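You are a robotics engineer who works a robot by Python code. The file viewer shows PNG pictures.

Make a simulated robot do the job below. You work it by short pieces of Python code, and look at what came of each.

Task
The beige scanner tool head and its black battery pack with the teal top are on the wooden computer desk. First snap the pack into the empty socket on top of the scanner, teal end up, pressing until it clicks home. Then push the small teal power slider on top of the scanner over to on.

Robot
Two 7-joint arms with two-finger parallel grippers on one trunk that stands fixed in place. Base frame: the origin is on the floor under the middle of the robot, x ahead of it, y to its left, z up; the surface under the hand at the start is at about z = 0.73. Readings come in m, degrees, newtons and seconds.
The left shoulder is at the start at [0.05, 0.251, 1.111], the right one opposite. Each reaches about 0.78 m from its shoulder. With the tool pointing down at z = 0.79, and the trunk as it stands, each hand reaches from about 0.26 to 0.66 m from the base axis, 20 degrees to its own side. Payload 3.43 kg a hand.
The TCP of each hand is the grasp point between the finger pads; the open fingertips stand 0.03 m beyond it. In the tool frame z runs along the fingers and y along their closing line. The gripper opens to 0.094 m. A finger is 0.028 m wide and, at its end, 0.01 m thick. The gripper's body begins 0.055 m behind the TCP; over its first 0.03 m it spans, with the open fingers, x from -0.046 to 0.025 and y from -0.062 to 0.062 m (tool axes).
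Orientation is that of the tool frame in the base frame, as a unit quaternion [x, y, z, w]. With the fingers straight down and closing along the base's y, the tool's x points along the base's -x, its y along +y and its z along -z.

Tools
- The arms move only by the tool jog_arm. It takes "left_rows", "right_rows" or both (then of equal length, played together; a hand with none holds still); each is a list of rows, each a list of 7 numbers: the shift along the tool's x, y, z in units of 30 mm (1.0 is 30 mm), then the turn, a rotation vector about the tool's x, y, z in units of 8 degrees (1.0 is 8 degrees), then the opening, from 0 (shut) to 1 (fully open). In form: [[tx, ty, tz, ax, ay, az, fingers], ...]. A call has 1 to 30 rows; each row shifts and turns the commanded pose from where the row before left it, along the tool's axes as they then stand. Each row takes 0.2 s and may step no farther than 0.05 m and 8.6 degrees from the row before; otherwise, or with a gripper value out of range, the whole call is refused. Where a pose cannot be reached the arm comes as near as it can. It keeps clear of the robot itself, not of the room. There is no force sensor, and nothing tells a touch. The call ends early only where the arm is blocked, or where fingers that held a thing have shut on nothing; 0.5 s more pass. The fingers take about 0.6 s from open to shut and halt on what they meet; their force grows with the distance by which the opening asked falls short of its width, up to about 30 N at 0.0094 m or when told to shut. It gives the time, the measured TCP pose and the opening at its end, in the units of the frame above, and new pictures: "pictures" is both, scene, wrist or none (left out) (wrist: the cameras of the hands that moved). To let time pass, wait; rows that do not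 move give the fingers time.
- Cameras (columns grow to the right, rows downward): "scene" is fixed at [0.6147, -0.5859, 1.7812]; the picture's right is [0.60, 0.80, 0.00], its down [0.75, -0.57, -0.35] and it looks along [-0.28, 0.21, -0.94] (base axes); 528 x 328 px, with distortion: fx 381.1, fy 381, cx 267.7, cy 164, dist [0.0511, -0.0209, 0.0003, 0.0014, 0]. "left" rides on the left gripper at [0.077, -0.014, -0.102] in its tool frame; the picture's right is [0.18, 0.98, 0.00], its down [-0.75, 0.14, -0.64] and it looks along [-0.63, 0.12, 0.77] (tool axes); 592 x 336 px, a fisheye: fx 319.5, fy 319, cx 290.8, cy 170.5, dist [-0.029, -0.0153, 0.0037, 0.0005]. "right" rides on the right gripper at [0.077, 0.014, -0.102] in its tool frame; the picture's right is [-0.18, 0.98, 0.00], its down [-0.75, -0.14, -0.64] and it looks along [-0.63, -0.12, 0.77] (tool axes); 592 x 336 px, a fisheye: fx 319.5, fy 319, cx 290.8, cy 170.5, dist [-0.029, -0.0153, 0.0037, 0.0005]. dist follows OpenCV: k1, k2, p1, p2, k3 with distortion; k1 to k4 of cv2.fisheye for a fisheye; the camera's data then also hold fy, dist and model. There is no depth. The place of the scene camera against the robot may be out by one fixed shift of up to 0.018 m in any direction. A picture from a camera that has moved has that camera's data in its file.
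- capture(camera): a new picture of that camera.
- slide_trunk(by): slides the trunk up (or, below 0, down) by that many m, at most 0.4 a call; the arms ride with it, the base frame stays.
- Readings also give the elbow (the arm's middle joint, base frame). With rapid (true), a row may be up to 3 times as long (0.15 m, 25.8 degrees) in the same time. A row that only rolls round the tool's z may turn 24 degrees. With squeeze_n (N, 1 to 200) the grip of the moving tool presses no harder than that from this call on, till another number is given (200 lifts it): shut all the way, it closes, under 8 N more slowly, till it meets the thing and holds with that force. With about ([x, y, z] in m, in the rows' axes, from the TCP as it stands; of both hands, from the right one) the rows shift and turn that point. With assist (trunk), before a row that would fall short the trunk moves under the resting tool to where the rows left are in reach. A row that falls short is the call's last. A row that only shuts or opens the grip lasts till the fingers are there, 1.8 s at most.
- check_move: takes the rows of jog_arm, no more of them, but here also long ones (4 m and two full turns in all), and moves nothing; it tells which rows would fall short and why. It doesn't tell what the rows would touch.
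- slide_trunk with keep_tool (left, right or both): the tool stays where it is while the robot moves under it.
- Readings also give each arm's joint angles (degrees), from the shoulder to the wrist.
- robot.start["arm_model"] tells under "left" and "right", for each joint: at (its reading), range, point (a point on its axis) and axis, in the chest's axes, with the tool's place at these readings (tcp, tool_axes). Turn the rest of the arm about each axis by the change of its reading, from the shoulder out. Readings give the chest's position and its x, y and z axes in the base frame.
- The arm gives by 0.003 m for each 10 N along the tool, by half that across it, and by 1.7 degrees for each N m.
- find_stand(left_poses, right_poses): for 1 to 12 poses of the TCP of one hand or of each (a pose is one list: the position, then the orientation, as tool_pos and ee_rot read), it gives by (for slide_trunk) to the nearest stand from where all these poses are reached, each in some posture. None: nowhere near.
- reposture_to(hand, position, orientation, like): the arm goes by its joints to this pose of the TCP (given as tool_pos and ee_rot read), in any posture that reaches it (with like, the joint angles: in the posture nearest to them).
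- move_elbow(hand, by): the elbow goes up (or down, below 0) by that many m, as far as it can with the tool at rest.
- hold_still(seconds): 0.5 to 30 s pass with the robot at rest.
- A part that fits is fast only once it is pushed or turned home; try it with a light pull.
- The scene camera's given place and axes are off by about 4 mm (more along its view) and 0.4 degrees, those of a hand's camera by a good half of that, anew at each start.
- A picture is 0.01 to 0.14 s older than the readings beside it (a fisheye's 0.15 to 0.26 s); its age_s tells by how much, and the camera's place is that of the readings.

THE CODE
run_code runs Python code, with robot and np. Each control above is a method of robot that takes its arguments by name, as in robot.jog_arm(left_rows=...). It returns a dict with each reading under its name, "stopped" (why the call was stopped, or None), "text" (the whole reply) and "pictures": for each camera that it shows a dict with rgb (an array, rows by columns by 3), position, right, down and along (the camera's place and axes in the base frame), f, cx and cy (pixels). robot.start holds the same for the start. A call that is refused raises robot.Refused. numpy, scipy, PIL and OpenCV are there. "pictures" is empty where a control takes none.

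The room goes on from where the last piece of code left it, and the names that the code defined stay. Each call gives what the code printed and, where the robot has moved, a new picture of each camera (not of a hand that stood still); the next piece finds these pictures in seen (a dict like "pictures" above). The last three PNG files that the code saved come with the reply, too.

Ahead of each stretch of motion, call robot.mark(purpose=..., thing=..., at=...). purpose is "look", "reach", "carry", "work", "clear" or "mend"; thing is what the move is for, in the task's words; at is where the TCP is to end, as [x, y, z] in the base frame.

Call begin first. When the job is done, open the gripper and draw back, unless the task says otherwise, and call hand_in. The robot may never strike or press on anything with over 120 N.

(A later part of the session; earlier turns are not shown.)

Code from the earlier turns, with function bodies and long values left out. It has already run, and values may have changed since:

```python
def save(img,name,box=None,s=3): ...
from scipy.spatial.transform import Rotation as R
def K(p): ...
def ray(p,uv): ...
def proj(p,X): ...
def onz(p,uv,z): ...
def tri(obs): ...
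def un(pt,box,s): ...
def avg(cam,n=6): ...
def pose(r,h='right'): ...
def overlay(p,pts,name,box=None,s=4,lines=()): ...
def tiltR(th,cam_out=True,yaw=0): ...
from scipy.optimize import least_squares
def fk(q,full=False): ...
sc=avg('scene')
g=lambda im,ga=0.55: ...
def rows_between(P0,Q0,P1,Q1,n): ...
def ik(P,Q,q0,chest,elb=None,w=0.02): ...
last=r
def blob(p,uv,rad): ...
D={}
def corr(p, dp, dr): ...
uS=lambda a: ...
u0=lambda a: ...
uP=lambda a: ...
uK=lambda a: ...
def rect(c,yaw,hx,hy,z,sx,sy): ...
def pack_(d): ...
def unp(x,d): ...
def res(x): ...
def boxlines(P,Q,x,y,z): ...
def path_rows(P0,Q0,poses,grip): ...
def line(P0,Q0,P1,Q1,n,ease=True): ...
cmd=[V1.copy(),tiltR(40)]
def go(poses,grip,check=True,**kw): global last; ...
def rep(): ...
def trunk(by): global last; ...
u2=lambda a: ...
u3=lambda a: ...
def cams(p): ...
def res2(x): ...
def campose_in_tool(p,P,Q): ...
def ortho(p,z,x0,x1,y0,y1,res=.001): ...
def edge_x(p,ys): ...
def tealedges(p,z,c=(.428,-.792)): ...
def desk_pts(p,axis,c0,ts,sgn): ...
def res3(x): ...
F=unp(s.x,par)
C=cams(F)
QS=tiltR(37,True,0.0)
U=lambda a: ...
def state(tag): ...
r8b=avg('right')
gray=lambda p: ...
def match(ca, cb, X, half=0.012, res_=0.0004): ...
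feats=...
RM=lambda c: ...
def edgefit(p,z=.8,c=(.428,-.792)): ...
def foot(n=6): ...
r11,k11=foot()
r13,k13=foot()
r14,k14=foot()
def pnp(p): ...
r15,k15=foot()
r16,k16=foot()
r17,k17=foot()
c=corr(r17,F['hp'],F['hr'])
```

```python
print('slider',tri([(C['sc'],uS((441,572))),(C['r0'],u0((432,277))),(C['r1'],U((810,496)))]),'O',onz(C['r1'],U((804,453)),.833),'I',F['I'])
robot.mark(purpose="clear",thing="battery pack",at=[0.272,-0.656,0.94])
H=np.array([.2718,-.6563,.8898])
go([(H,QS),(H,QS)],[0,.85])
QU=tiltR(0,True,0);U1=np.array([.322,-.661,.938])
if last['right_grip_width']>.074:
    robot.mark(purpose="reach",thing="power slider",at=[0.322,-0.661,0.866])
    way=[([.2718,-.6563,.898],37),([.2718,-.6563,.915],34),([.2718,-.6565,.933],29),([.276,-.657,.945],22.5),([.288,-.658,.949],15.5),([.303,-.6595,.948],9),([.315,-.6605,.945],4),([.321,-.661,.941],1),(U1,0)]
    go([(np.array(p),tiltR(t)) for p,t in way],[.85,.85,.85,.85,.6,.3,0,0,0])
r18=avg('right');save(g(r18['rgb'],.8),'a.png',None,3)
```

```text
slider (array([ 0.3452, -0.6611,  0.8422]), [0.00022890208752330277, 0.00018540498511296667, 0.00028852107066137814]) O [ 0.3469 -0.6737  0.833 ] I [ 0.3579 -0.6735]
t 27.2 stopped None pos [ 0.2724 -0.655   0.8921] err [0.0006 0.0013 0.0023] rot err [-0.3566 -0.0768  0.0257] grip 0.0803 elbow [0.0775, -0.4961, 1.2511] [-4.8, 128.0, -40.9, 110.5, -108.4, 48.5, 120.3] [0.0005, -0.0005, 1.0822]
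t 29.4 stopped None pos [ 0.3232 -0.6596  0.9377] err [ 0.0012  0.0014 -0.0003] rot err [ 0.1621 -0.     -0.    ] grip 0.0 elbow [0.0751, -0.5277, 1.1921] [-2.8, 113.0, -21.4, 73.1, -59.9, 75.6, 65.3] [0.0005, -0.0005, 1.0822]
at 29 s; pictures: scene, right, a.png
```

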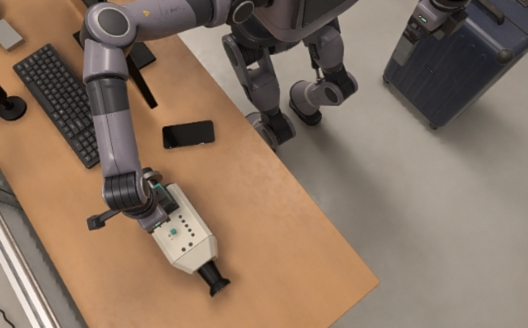

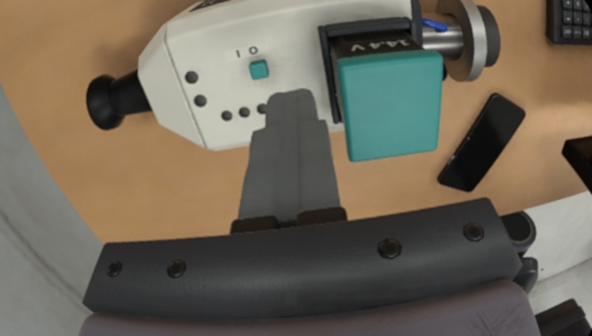

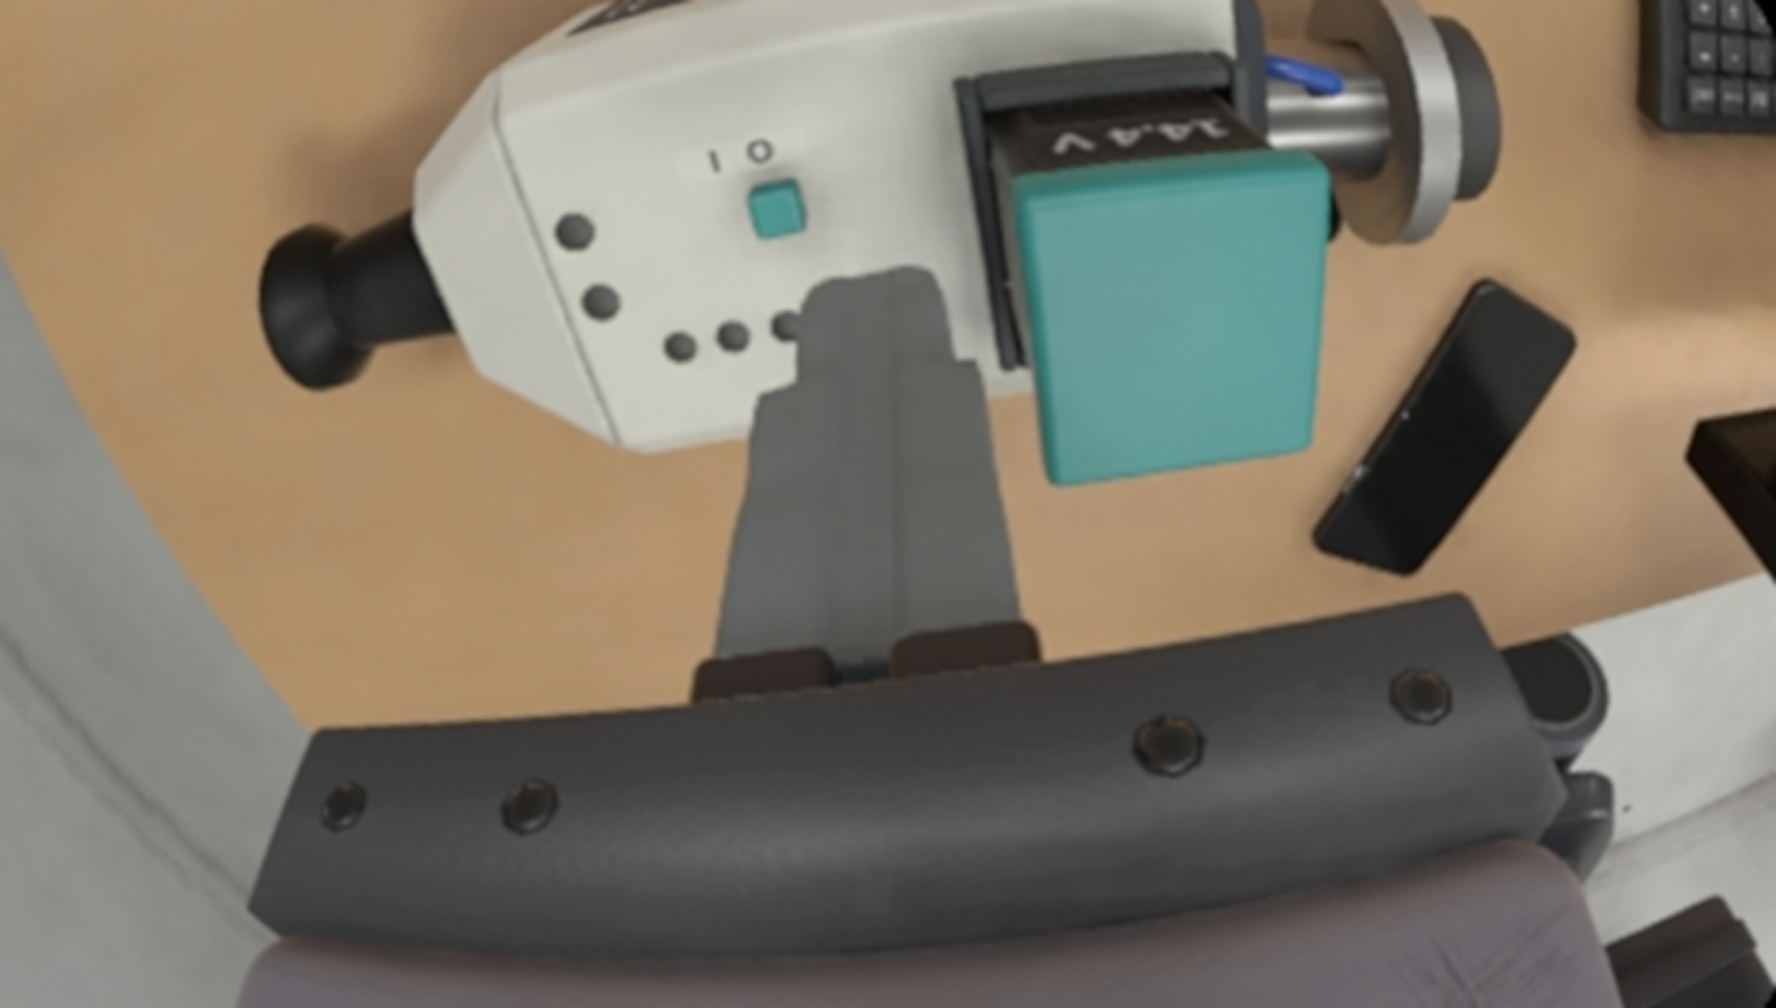

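```python
s18=avg('scene')
save(np.clip(128+3*(s18['rgb'].astype(float)-sc['rgb']),0,255).astype(np.uint8),'c.png',None,3)
def pnp2(p,keys):
    c0=corr(p,F['hp'],F['hr']);ms=[]
    for k in keys:
        X=np.array([*F[k],F['zt'][0]+(0 if k=='I' else .001)]);d=np.linalg.norm(X-c0['position'])
        ms.append((X,blob(p,proj(c0,X)[0],.0058/d*320)))
    def f(x):
        c=corr(c0,x[:3],x[3:]);return np.concatenate([(proj(c,X)[0]-u)/.3 for X,u in ms]+[x[:3]/.0015,x[3:]/np.radians(.25)])
    s=least_squares(f,np.zeros(6),x_scale=.001);c=corr(c0,s.x[:3],s.x[3:]);print('cost',round(s.cost,1),'dpos',c['position']-c0['position'],'cam',c['position']);return c
k18=pnp2(r18,['b1','b2','d4','d5','I'])
for z in (.895,.898,.901):
    print(z,[onz(k18,U(a),z)[:2] for a in [(1018,205),(1333,178),(1312,448),(1050,488)]])
print('slider',tri([(k18,U((776,213))),(C['r0'],u0((432,277))),(C['r1'],U((810,496))),(C['sc'],uS((441,572)))]),[onz(k18,U(a),.842) for a in [(750,212),(801,208)]])
P,Q=pose(last);c0=corr(r18,F['hp'],F['hr'])
for a in [(830,279),(802,305),(797,375),(757,398),(715,655),(905,265),(940,285),(956,358),(976,362),(1021,620)]:
    o,d=ray(c0,U(a));o=np.array([.077,.014,-.102])+Q.inv().apply(c0['position']-r18['position']);d=Q.inv().apply(d);print(o+d*(.014-o[0])/d[0])
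q=np.array(last['right_joint angles']);chn=np.array(last['chest position'])
for e in ([.075,-.528,1.19],[.13,-.5,1.24]):
    print(ik(U1,QU,q,chn,e),ik(np.array([.322,-.661,.865]),QU,q,chn,np.array(e)-[0,0,.03]))
```

```text
cost 1.2 dpos [0.0006 0.0014 0.0008] cam [ 0.3087 -0.7373  1.0387]
0.895 [array([ 0.2969, -0.6764]), array([ 0.2416, -0.6762]), array([ 0.2415, -0.6178]), array([ 0.2964, -0.6166])]
0.898 [array([ 0.2972, -0.6777]), array([ 0.243 , -0.6774]), array([ 0.2429, -0.6203]), array([ 0.2966, -0.6191])]
0.901 [array([ 0.2974, -0.679 ]), array([ 0.2444, -0.6787]), array([ 0.2443, -0.6228]), array([ 0.2969, -0.6217])]
slider (array([ 0.3452, -0.6611,  0.8421]), [0.00011800971871332673, 0.0001989494430962433, 0.0003325948993750004, 0.00016490775205248227]) [array([ 0.351 , -0.6626,  0.842 ]), array([ 0.3397, -0.6612,  0.842 ])]
[ 0.014  -0.0057  0.0307]
[ 0.014  -0.0096  0.0235]
[ 0.014  -0.0089  0.0037]
[ 0.014  -0.0139 -0.0004]
[ 0.014  -0.0136 -0.0435]
[0.014  0.0059 0.0314]
[0.014  0.0108 0.0228]
[0.014  0.0117 0.0018]
[0.014  0.0141 0.0002]
[ 0.014   0.0147 -0.0437]
(array([ -2.2, 113. , -21.9,  73.5, -60.1,  75.4,  65.5]), 0.0, array([ 0.0733, -0.5284,  1.191 ])) (array([ -9.5, 107.2, -20.9,  74. , -63.2,  67. ,  66.7]), 0.0, array([ 0.0822, -0.538 ,  1.159 ]))
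(array([-17.6, 128.4, -32.5,  73.5, -31.8,  62.6,  52.3]), 0.0, array([ 0.1198, -0.4914,  1.2454])) (array([-26.3, 122.6, -28.7,  74. , -33.7,  53.9,  53.4]), 0.0, array([ 0.1337, -0.5074,  1.2111]))
at 29 s; pictures: c.png
```

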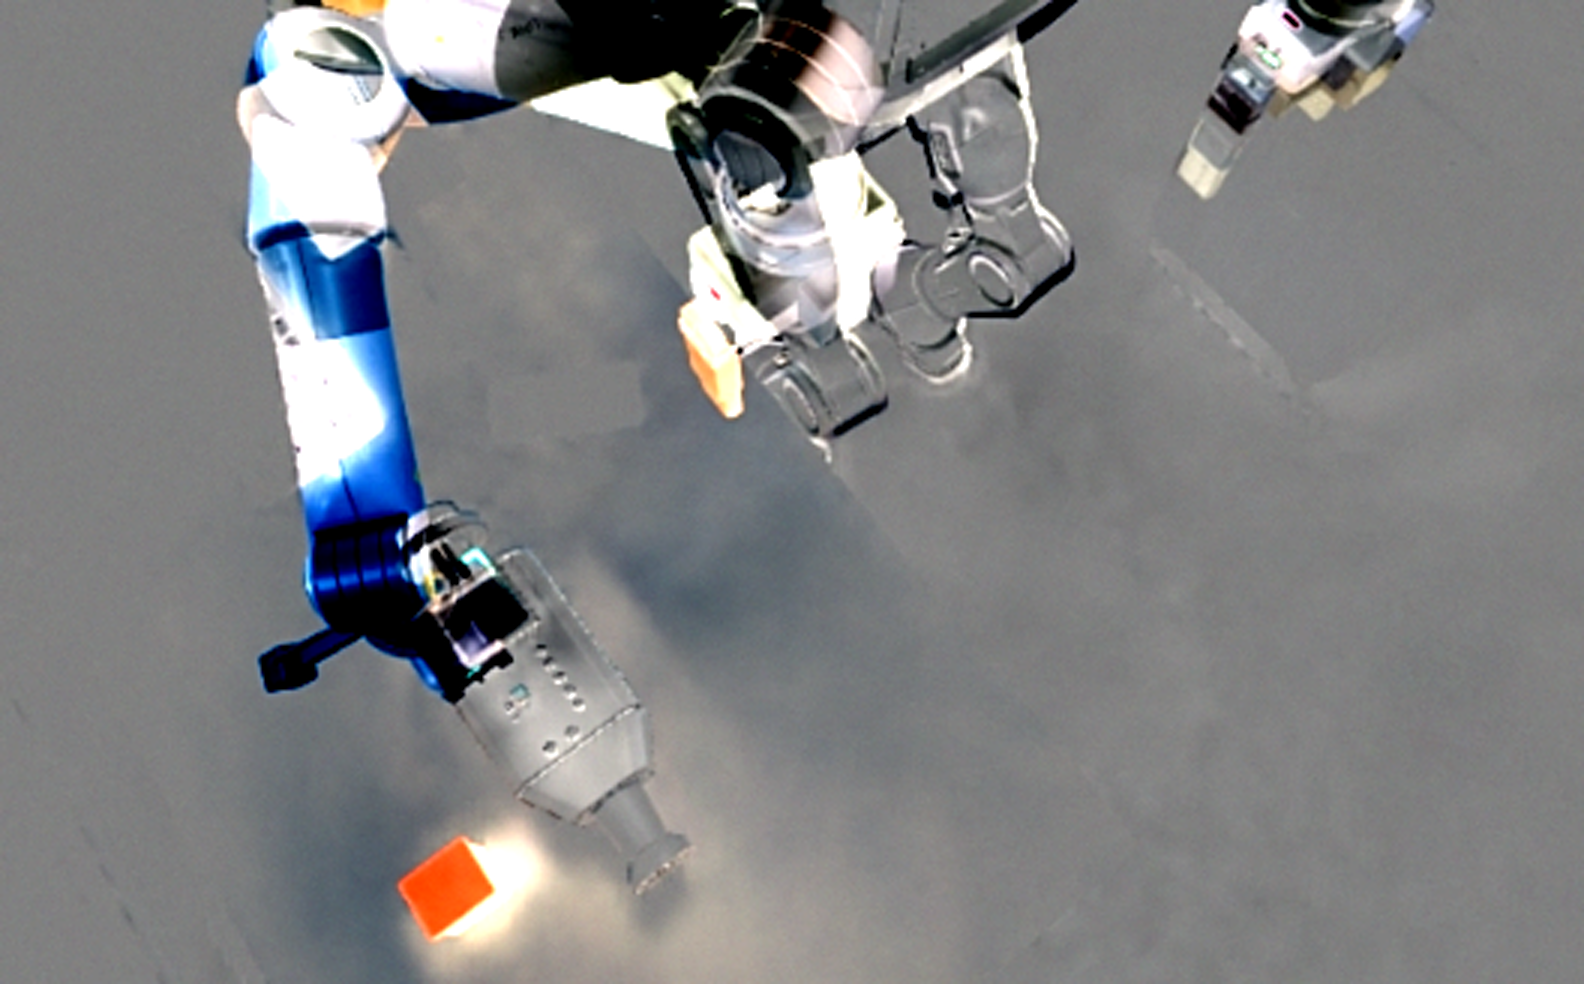

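```python
robot.mark(purpose="reach",thing="power slider",at=[0.324,-0.6615,0.8655])
last=robot.move_elbow(hand='right',by=0.05);rep()
if last['right_elbow'][2]>1.225:
    go(line(*cmd,[.324,-.6615,.8655],QU,6),0)
    r19=avg('right');save(g(r19['rgb'],.8),'a.png',None,3)
```

```text
t 30.5 stopped None pos [ 0.3234 -0.6595  0.9381] err [0.0014 0.0015 0.0001] rot err [ 0.081 -0.081 -0.   ] grip 0.0 elbow [0.1129, -0.496, 1.2372] [-15.8, 126.7, -30.8, 73.1, -35.4, 64.2, 54.3] [-0.0003, 0.0006, 1.0807]
t 32.0 stopped None pos [ 0.325  -0.6607  0.8653] err [ 0.001   0.0008 -0.0002] rot err [ 0.081 -0.081 -0.   ] grip 0.0 elbow [0.1285, -0.513, 1.2042] [-24.9, 120.8, -26.4, 73.1, -38.0, 56.1, 55.8] [-0.0002, 0.0007, 1.0807]
at 32 s; pictures: scene, right, a.png
```

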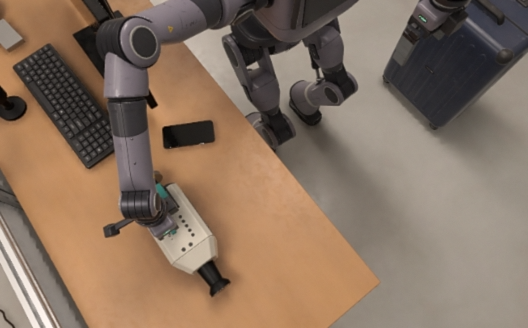

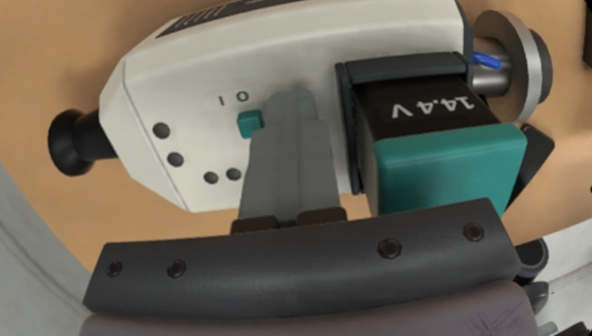

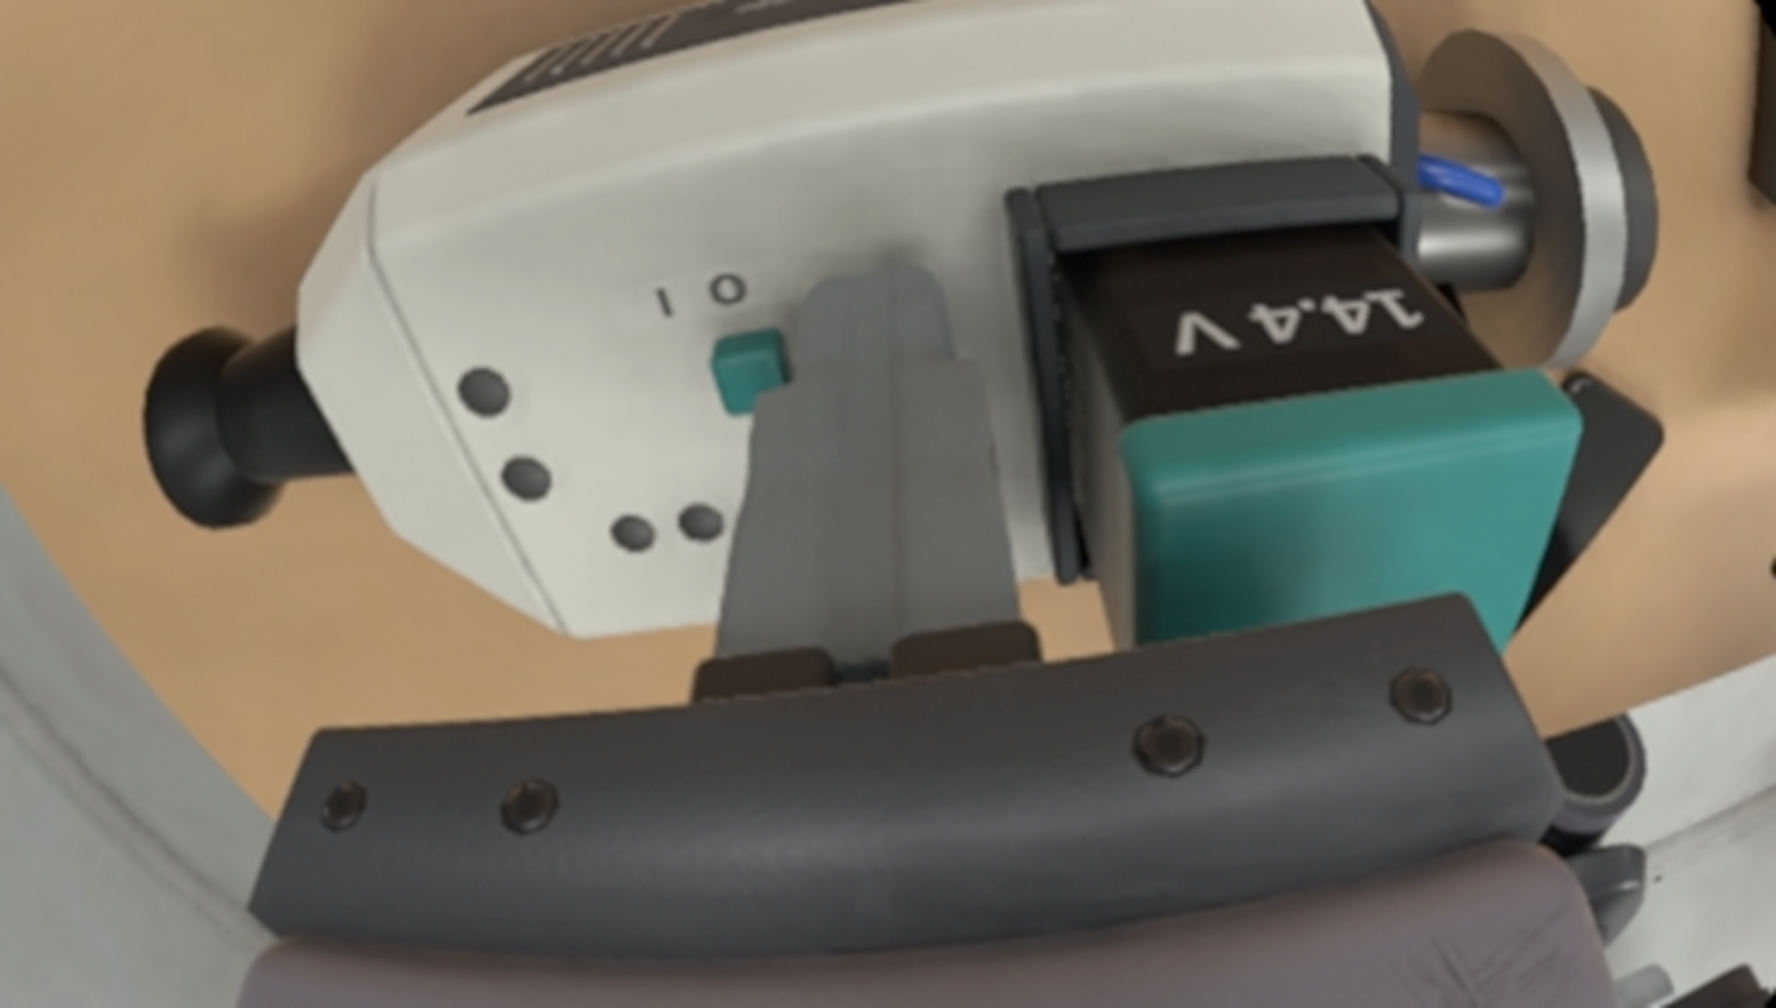

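```python
def slider_state(p):
    k=pnp2(p,['b1','b2','d5','I'])
    tip=k['position']+QU.apply(np.array([0,0,.03])-[.077,.014,-.102])-(corr(p,F['hp'],F['hr'])['position']-p['position'])
    im=ortho(k,.8405,.33,.38,-.666,-.662,.0001).astype(float);t=((im[...,1]-im[...,0])/(im.sum(2)+30)).mean(0);i=np.where(t>t.max()/2)[0]
    print('tip',tip,'slider x span',.33+i[0]*1e-4,.33+i[-1]*1e-4)
slider_state(r18);slider_state(r19)
robot.mark(purpose="work",thing="power slider",at=[0.342,-0.6615,0.8655])
go([(np.array([x,-.6615,.8655]),QU) for x in (.327,.331,.335,.339,.342,.342)],0)
r20=avg('right');slider_state(r20);save(g(r20['rgb'],.8),'a.png',None,3)
```

```text
cost 1.1 dpos [0.0007 0.0014 0.0006] cam [ 0.3088 -0.7373  1.0386]
tip [ 0.322  -0.6605  0.9069] slider x span 0.3397 0.3511
cost 1.0 dpos [-0.0002  0.001   0.0008] cam [ 0.3114 -0.7367  0.9682]
tip [ 0.3246 -0.6599  0.8365] slider x span 0.3398 0.35100000000000003
t 33.3 stopped None pos [ 0.3417 -0.6588  0.8649] err [-0.0003  0.0027 -0.0006] rot err [ 0.1621 -0.     -0.    ] grip 0.0 elbow [0.1403, -0.5123, 1.196] [-30.7, 120.7, -20.5, 69.2, -37.3, 58.0, 56.1] [-0.0002, 0.0007, 1.0807]
cost 800.0 dpos [ 0.0061 -0.002  -0.015 ] cam [ 0.3368 -0.7402  0.953 ]
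tip [ 0.35   -0.6634  0.8214] slider x span 0.3598 0.3652
at 33 s; pictures: scene, right, a.png
```

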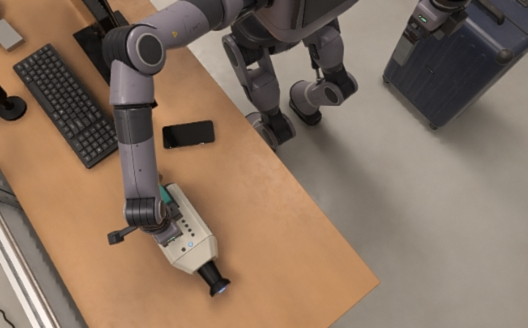

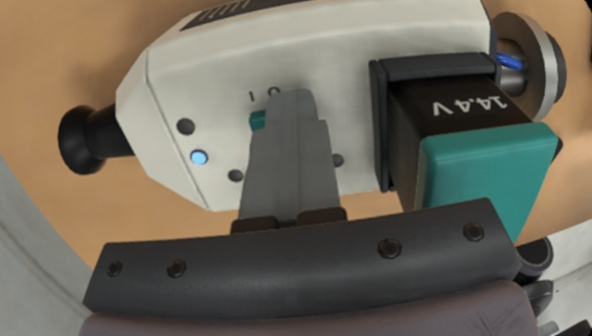

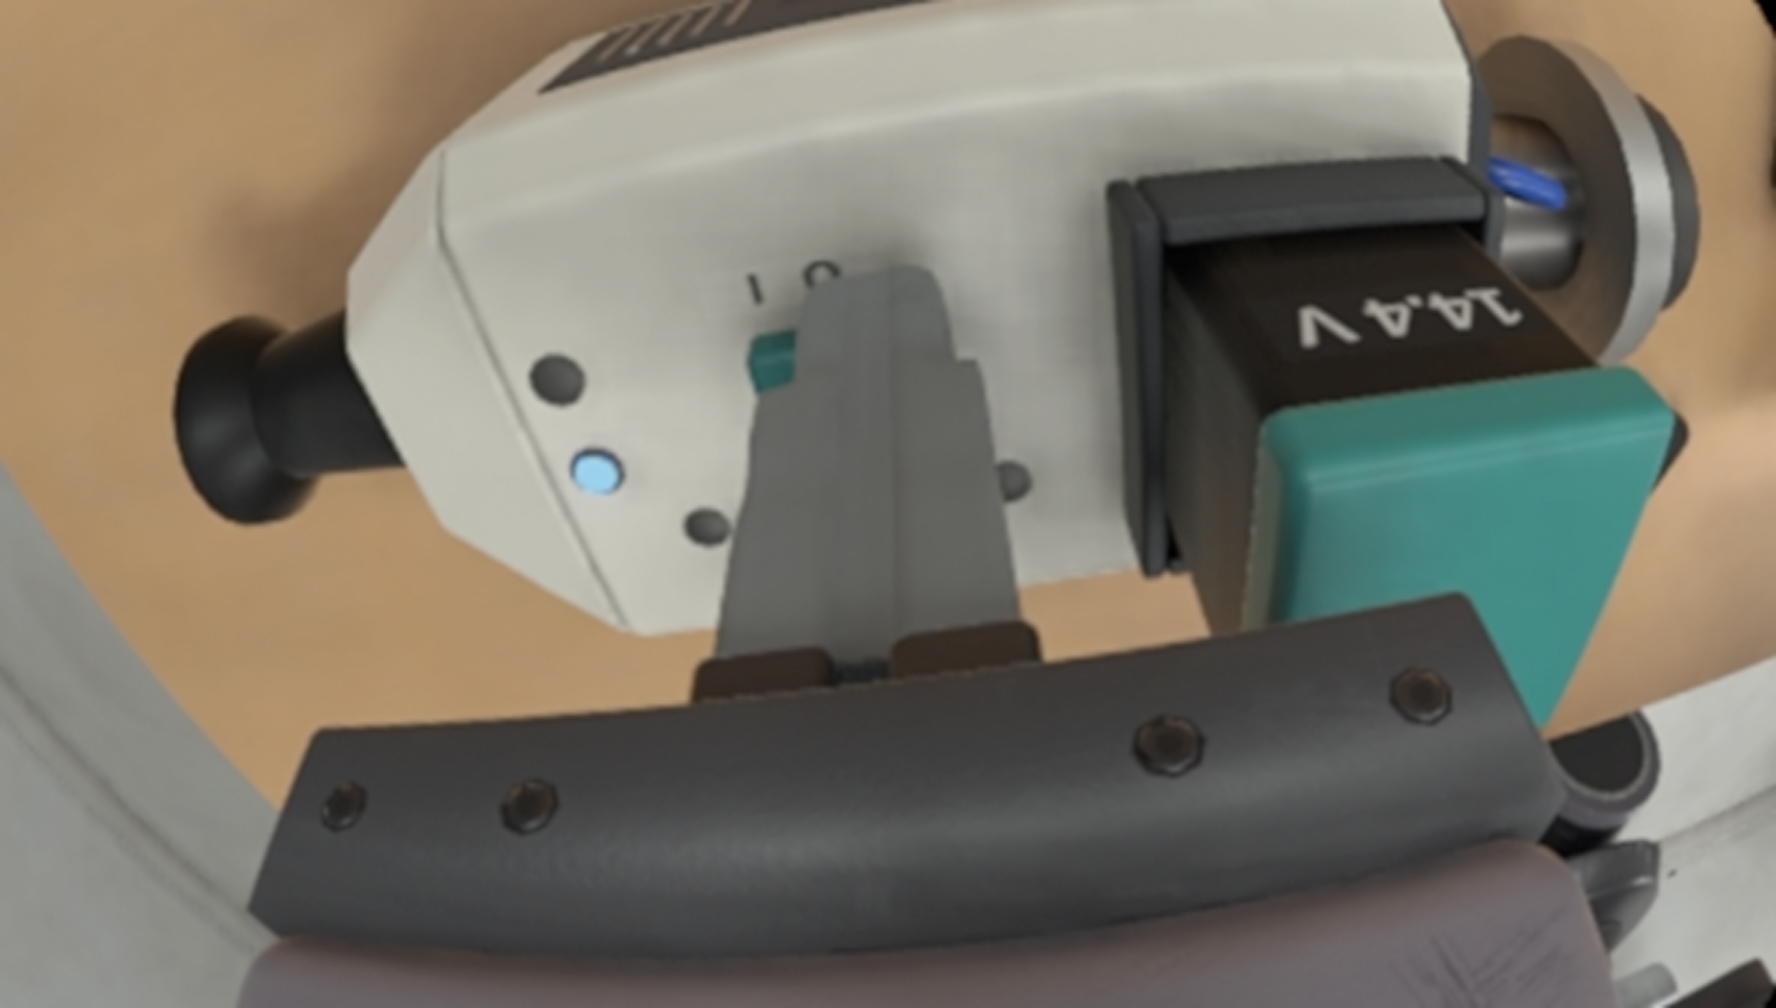

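```python
def slider_state(p):
    k=pnp2(p,['b2','d5','I'])
    im=ortho(k,.8405,.33,.38,-.666,-.662,.0001).astype(float);t=((im[...,1]-im[...,0])/(im.sum(2)+30)).mean(0);i=np.where(t>t.max()/2)[0]
    print('slider x span',.33+i[0]*1e-4,.33+i[-1]*1e-4)
def fitk(p,pts):
    c0=corr(p,F['hp'],F['hr']);ms=[(np.array([*F[k],F['zt'][0]+(0 if k=='I' else .001)]),np.array(U(a))) for k,a in pts.items()]
    f=lambda x:np.concatenate([(proj(corr(c0,x[:3],x[3:]),X)[0]-u)/.3 for X,u in ms]+[x[:3]/.0015,x[3:]/np.radians(.25)])
    s=least_squares(f,np.zeros(6),x_scale=.001);c=corr(c0,s.x[:3],s.x[3:]);print(s.cost,c['position'],c['position']-c0['position']);return c
k20=fitk(r20,{'b2':(557,380),'b1':(597,472),'d5':(707,526),'I':(755,289),'d1':(1010,481)})
im=ortho(k20,.8405,.33,.38,-.666,-.662,.0001).astype(float);t=((im[...,1]-im[...,0])/(im.sum(2)+30)).mean(0);print('front face',.33+np.where(t>t.max()/2)[0][-1]*1e-4)
s20=avg('scene')
for v in (sc,s18,s20): print(onz(C['sc'],blob(v,D['b2']['sc'],2.6),.834))
```

```text
13.256286443986564 [ 0.3275 -0.7368  0.9664] [-0.0032  0.0013 -0.0017]
front face 0.36050000000000004
[ 0.3958 -0.6643  0.834 ]
[ 0.3948 -0.6642  0.834 ]
[ 0.3947 -0.6643  0.834 ]
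at 33 s; pictures: none, as the robot has not moved
```

```python
robot.mark(purpose="work",thing="power slider",at=[0.3445,-0.6615,0.8655])
go([(np.array([x,-.6615,.8655]),QU) for x in (.3445,.3445)],0)
r21=avg('right');s21=avg('scene');save(g(r21['rgb'],.8),'a.png',None,3)
print(onz(C['sc'],blob(s21,D['b2']['sc'],2.6),.834))
```

```text
t 33.8 stopped None pos [ 0.3422 -0.6588  0.8649] err [-0.0023  0.0027 -0.0006] rot err [0.     0.3239 0.081 ] grip 0.0 elbow [0.1431, -0.509, 1.1948] [-31.3, 120.8, -20.0, 68.9, -37.3, 58.2, 56.1] [-0.0005, 0.0008, 1.0807]
[ 0.3947 -0.6643  0.834 ]
at 34 s; pictures: scene, a.png
```

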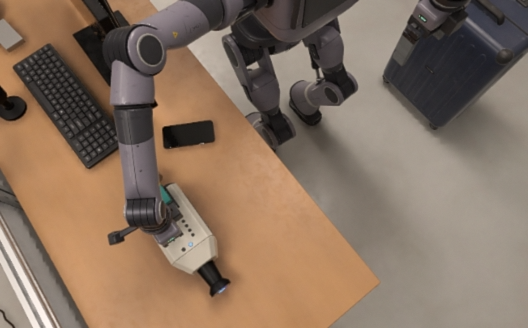

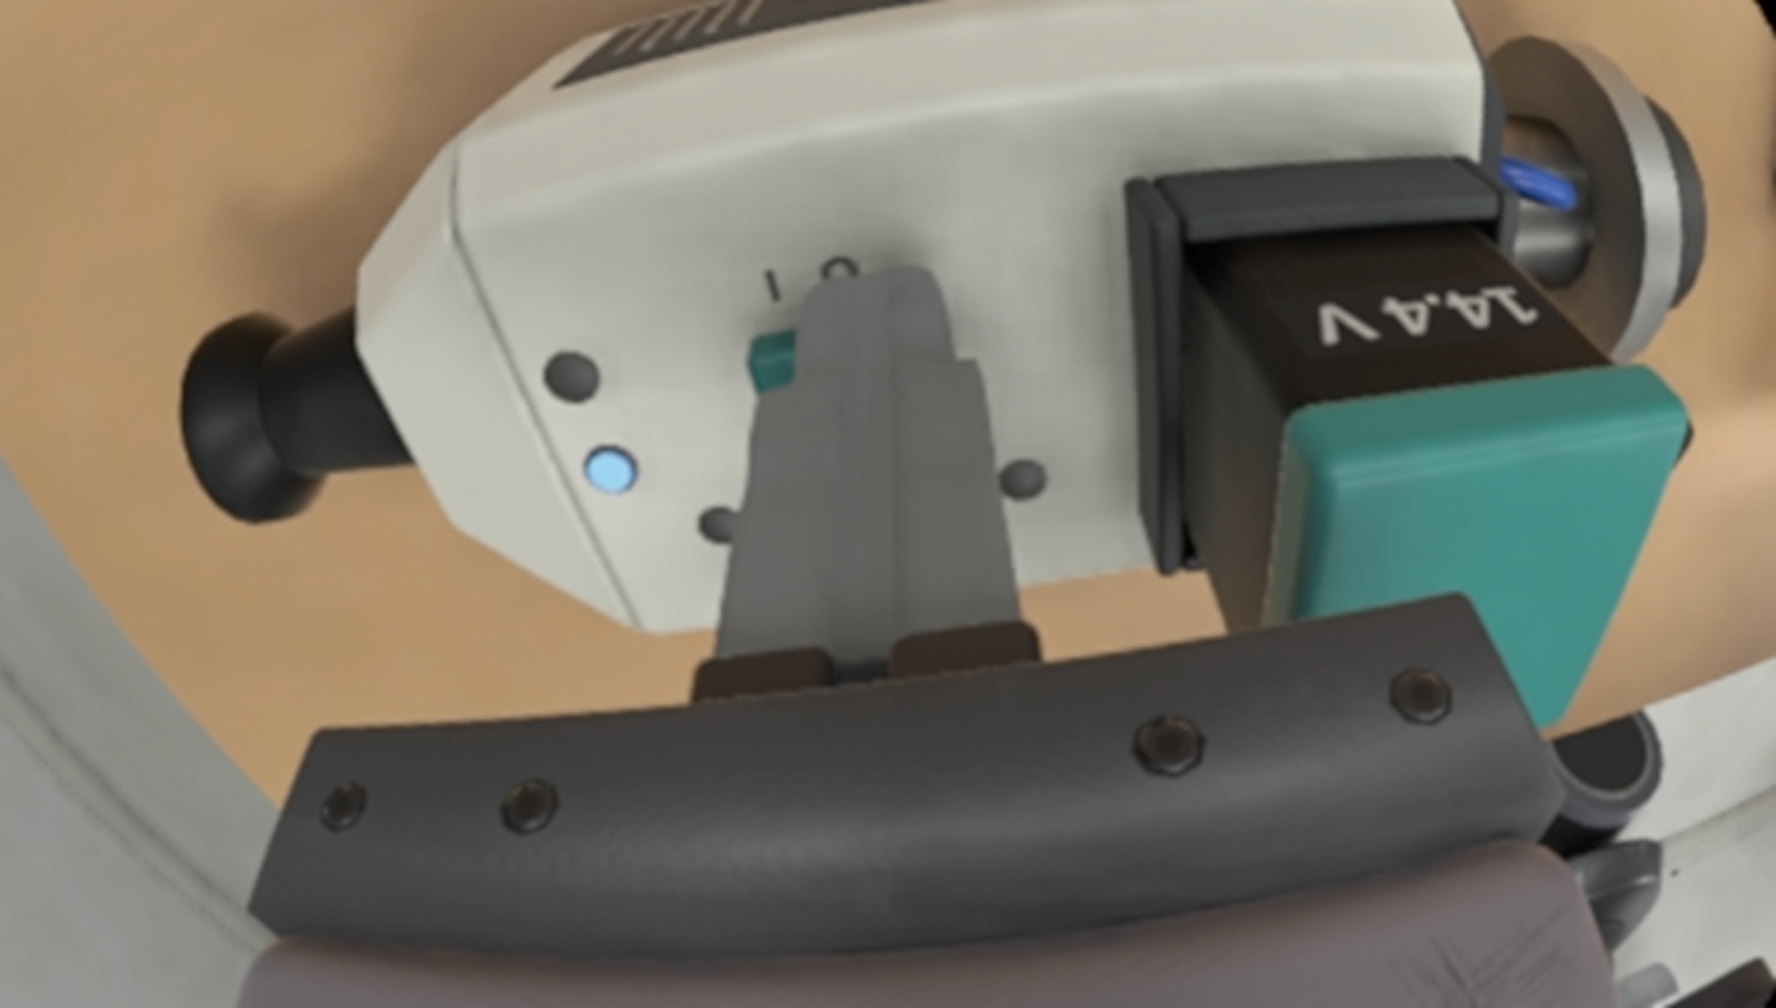

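```python
robot.mark(purpose="work",thing="power slider",at=[0.347,-0.6615,0.8655])
go([(np.array([x,-.6615,.8655]),QU) for x in (.347,.347)],0)
r22=avg('right');s22=avg('scene');save(g(r22['rgb'],.8),'a.png',None,3)
print(onz(C['sc'],blob(s22,D['b2']['sc'],2.6),.834))
for p,a in ((r20,(755,289)),(r21,(772,286)),(r22,(778,285))): print(blob(p,U(a),8))
```

```text
t 34.7 stopped None pos [ 0.3453 -0.661   0.8674] err [-0.0017  0.0005  0.0019] rot err [0.     0.4859 0.081 ] grip 0.0 elbow [0.1451, -0.5111, 1.1926] [-32.3, 120.9, -19.1, 68.2, -37.1, 58.7, 56.1] [-0.0006, 0.0009, 1.0807]
[ 0.397  -0.6642  0.834 ]
[251.7347  96.3656]
[258.3731  96.2447]
[258.8261  96.2951]
at 35 s; pictures: scene, a.png
```

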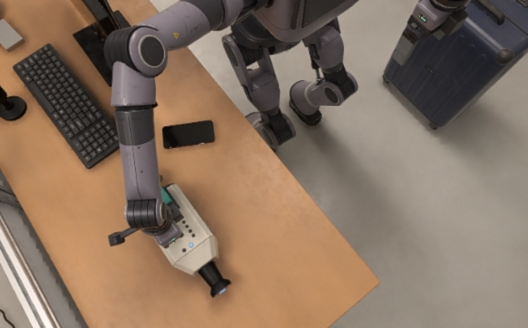

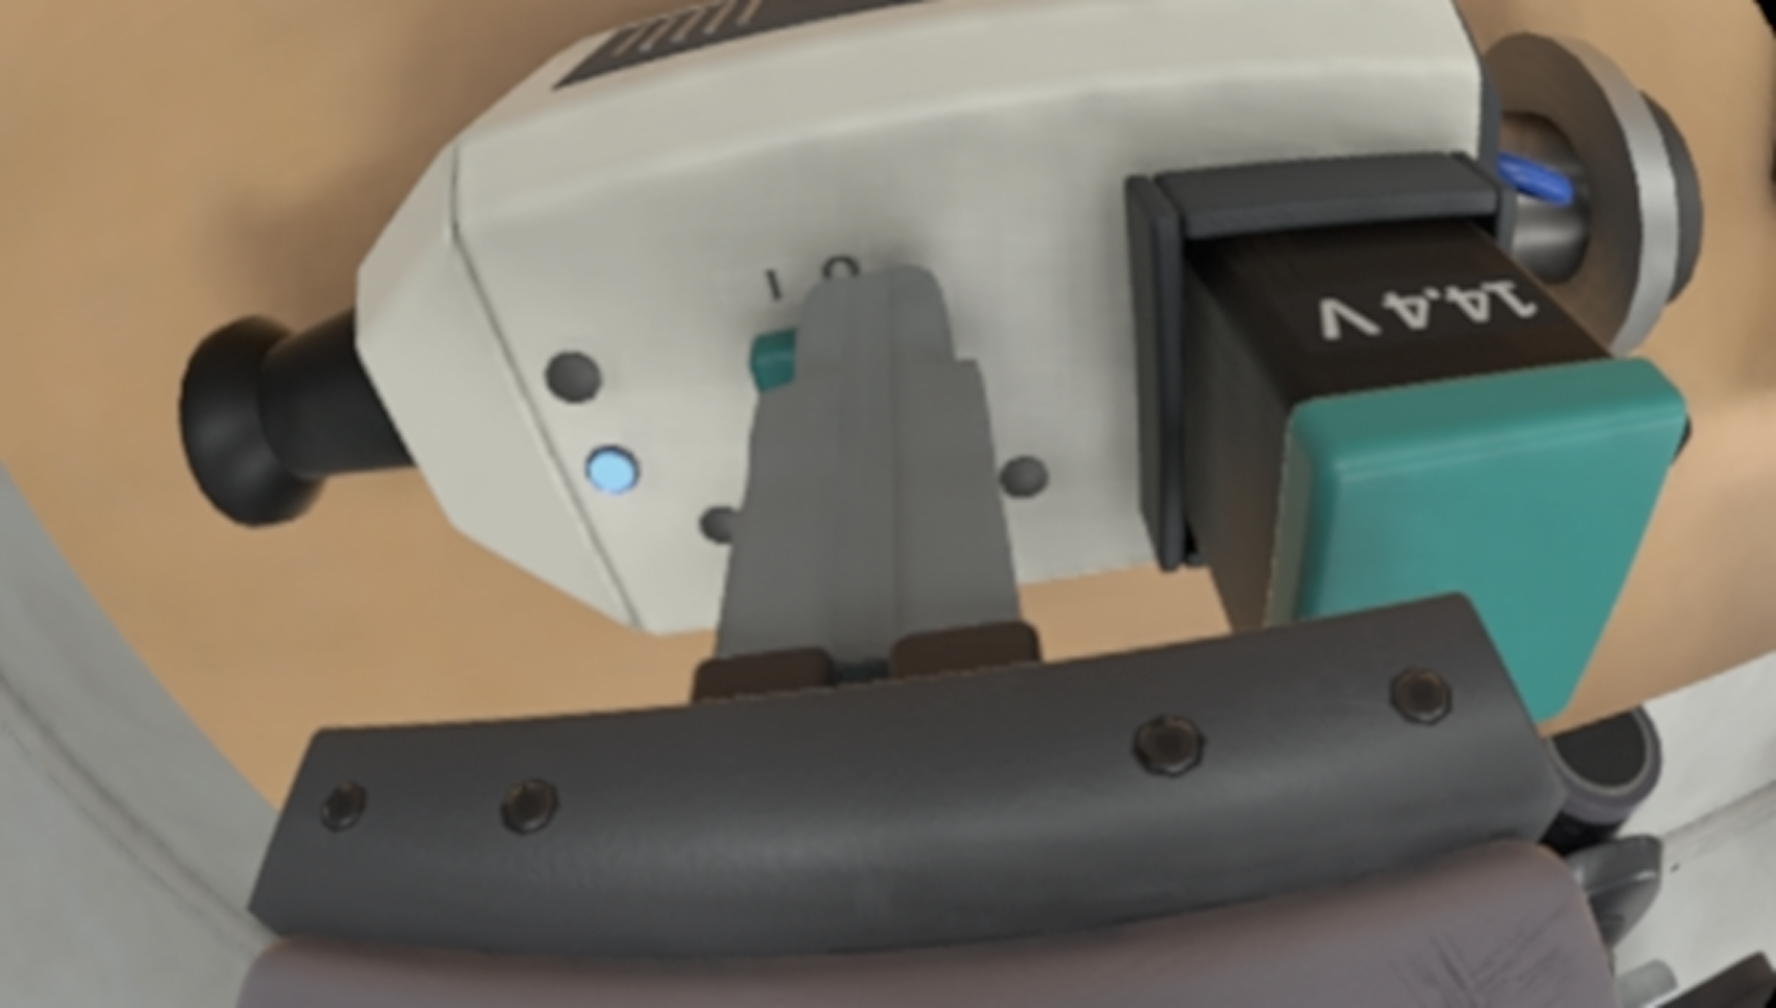

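```python
robot.mark(purpose="clear",thing="power slider",at=[0.365,-0.64,1.0])
way=[[.341,-.6615,.868],[.339,-.6615,.884],[.342,-.659,.912],[.349,-.654,.945],[.357,-.647,.974],[.363,-.642,.993],[.365,-.64,1.0]]
go([(np.array(p),QU) for p in way],[0,0,0,0,.6,1,1])
r23=avg('right');s23=avg('scene');save(g(r23['rgb'],.8),'a.png',None,3);save(s23['rgb'],'b.png',None,3)
```

```text
t 36.4 stopped None pos [ 0.3654 -0.64    1.0001] err [0.0004 0.     0.0001] rot err [ 0.1621  0.1621 -0.    ] grip 0.0942 elbow [0.134, -0.477, 1.2535] [-20.6, 131.6, -20.8, 65.8, -33.4, 74.4, 57.1] [-0.0003, 0.0007, 1.0807]
at 36 s; pictures: scene, right, a.png, b.png
```

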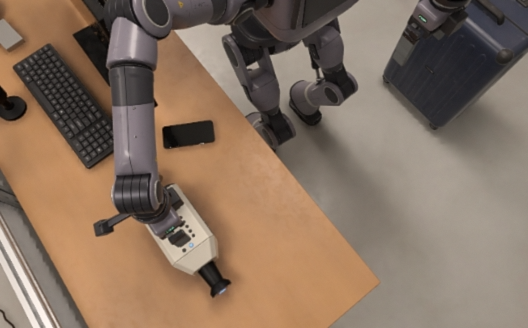

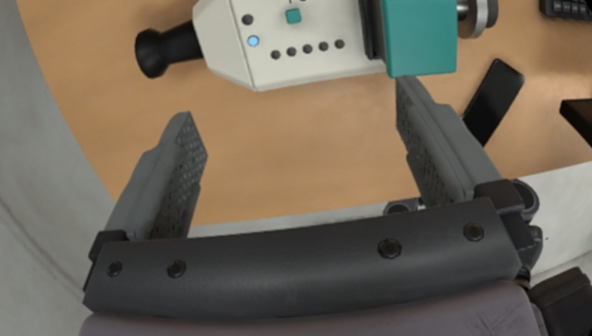

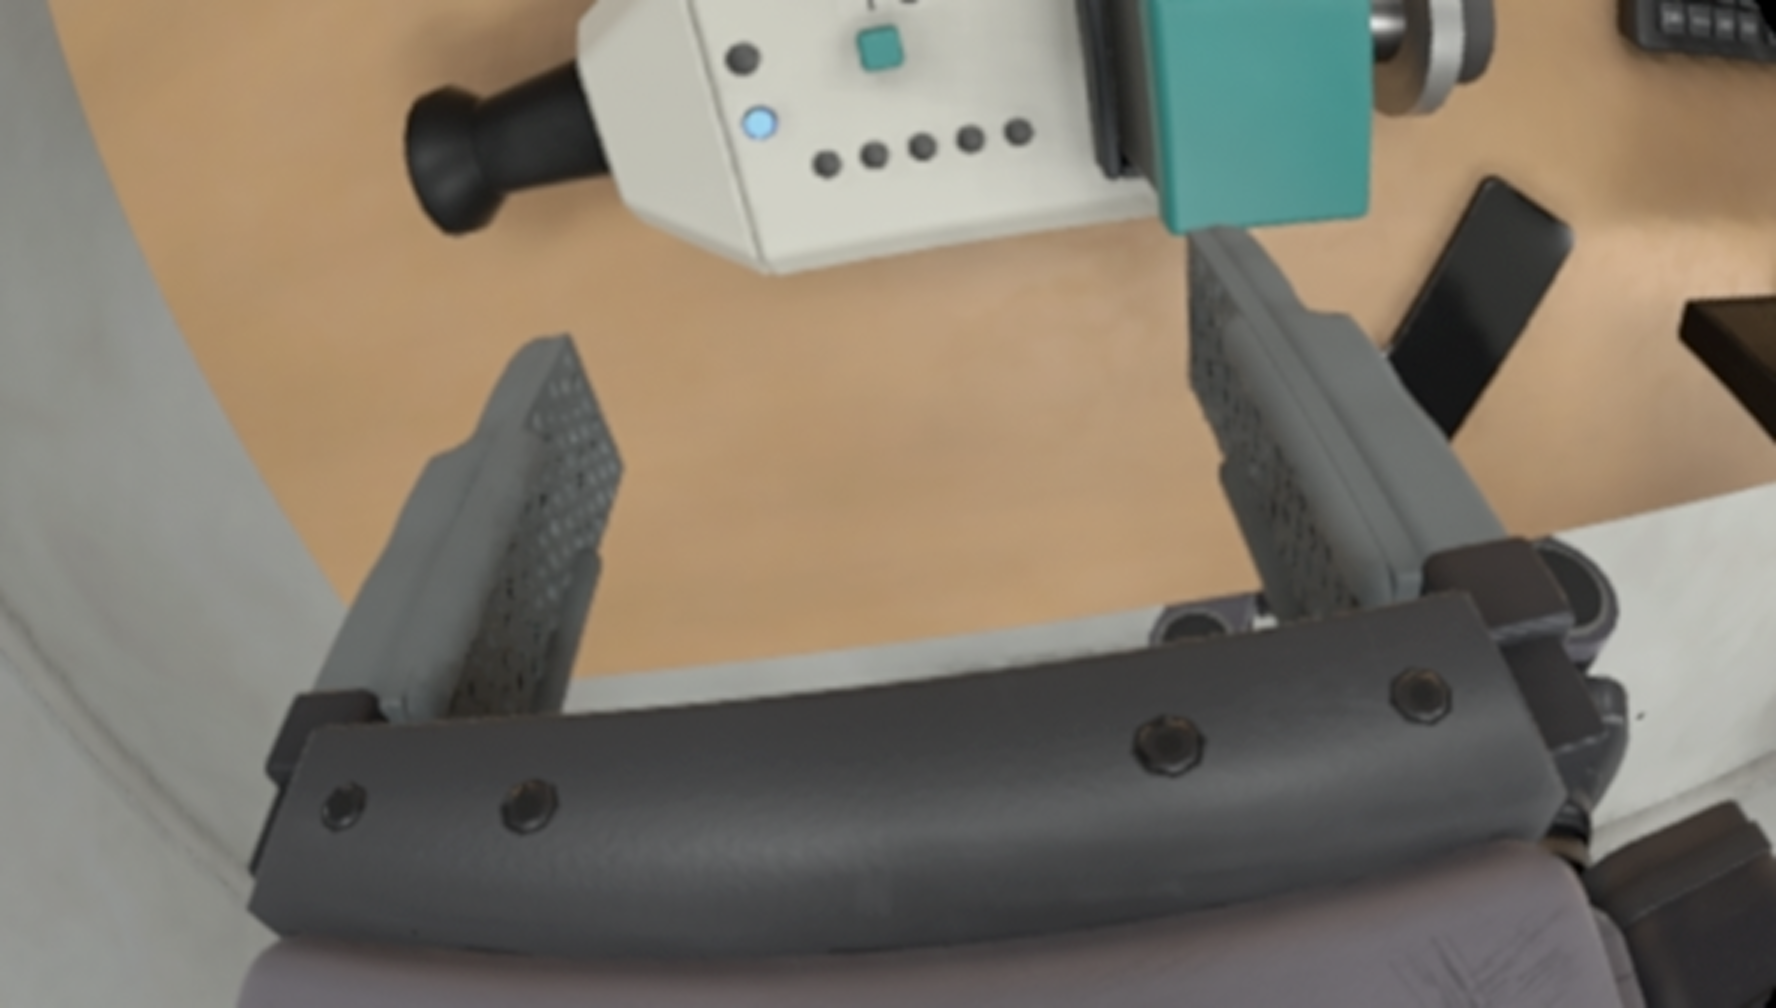

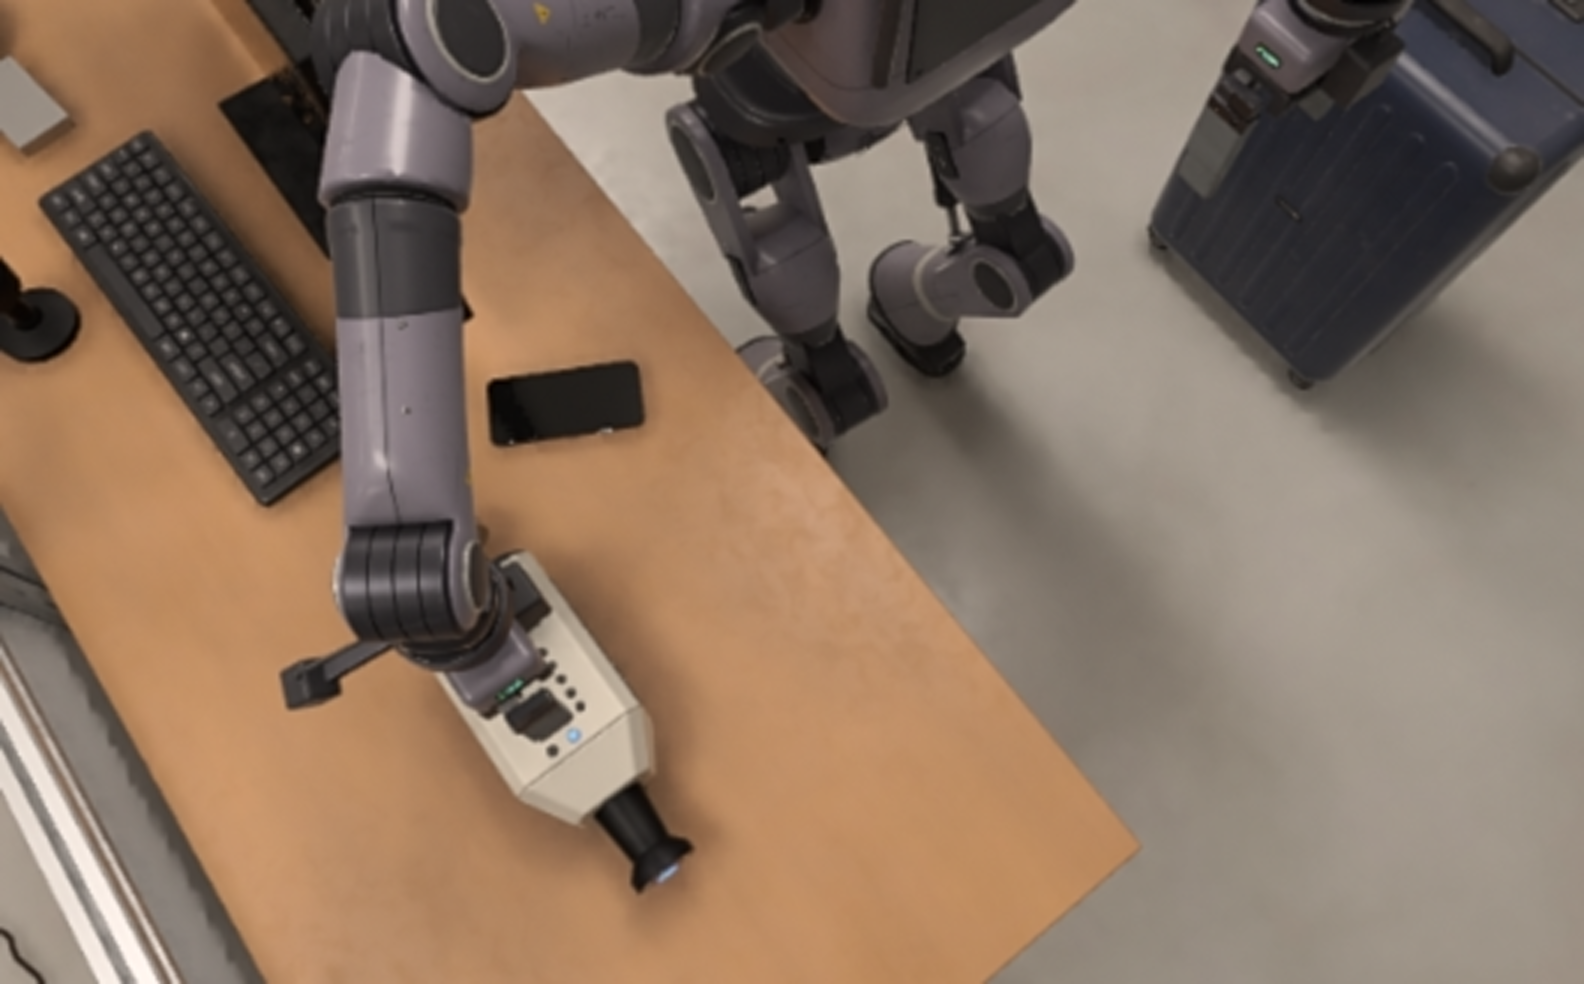

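Request:
hand_in()

```text
Handed in.
```

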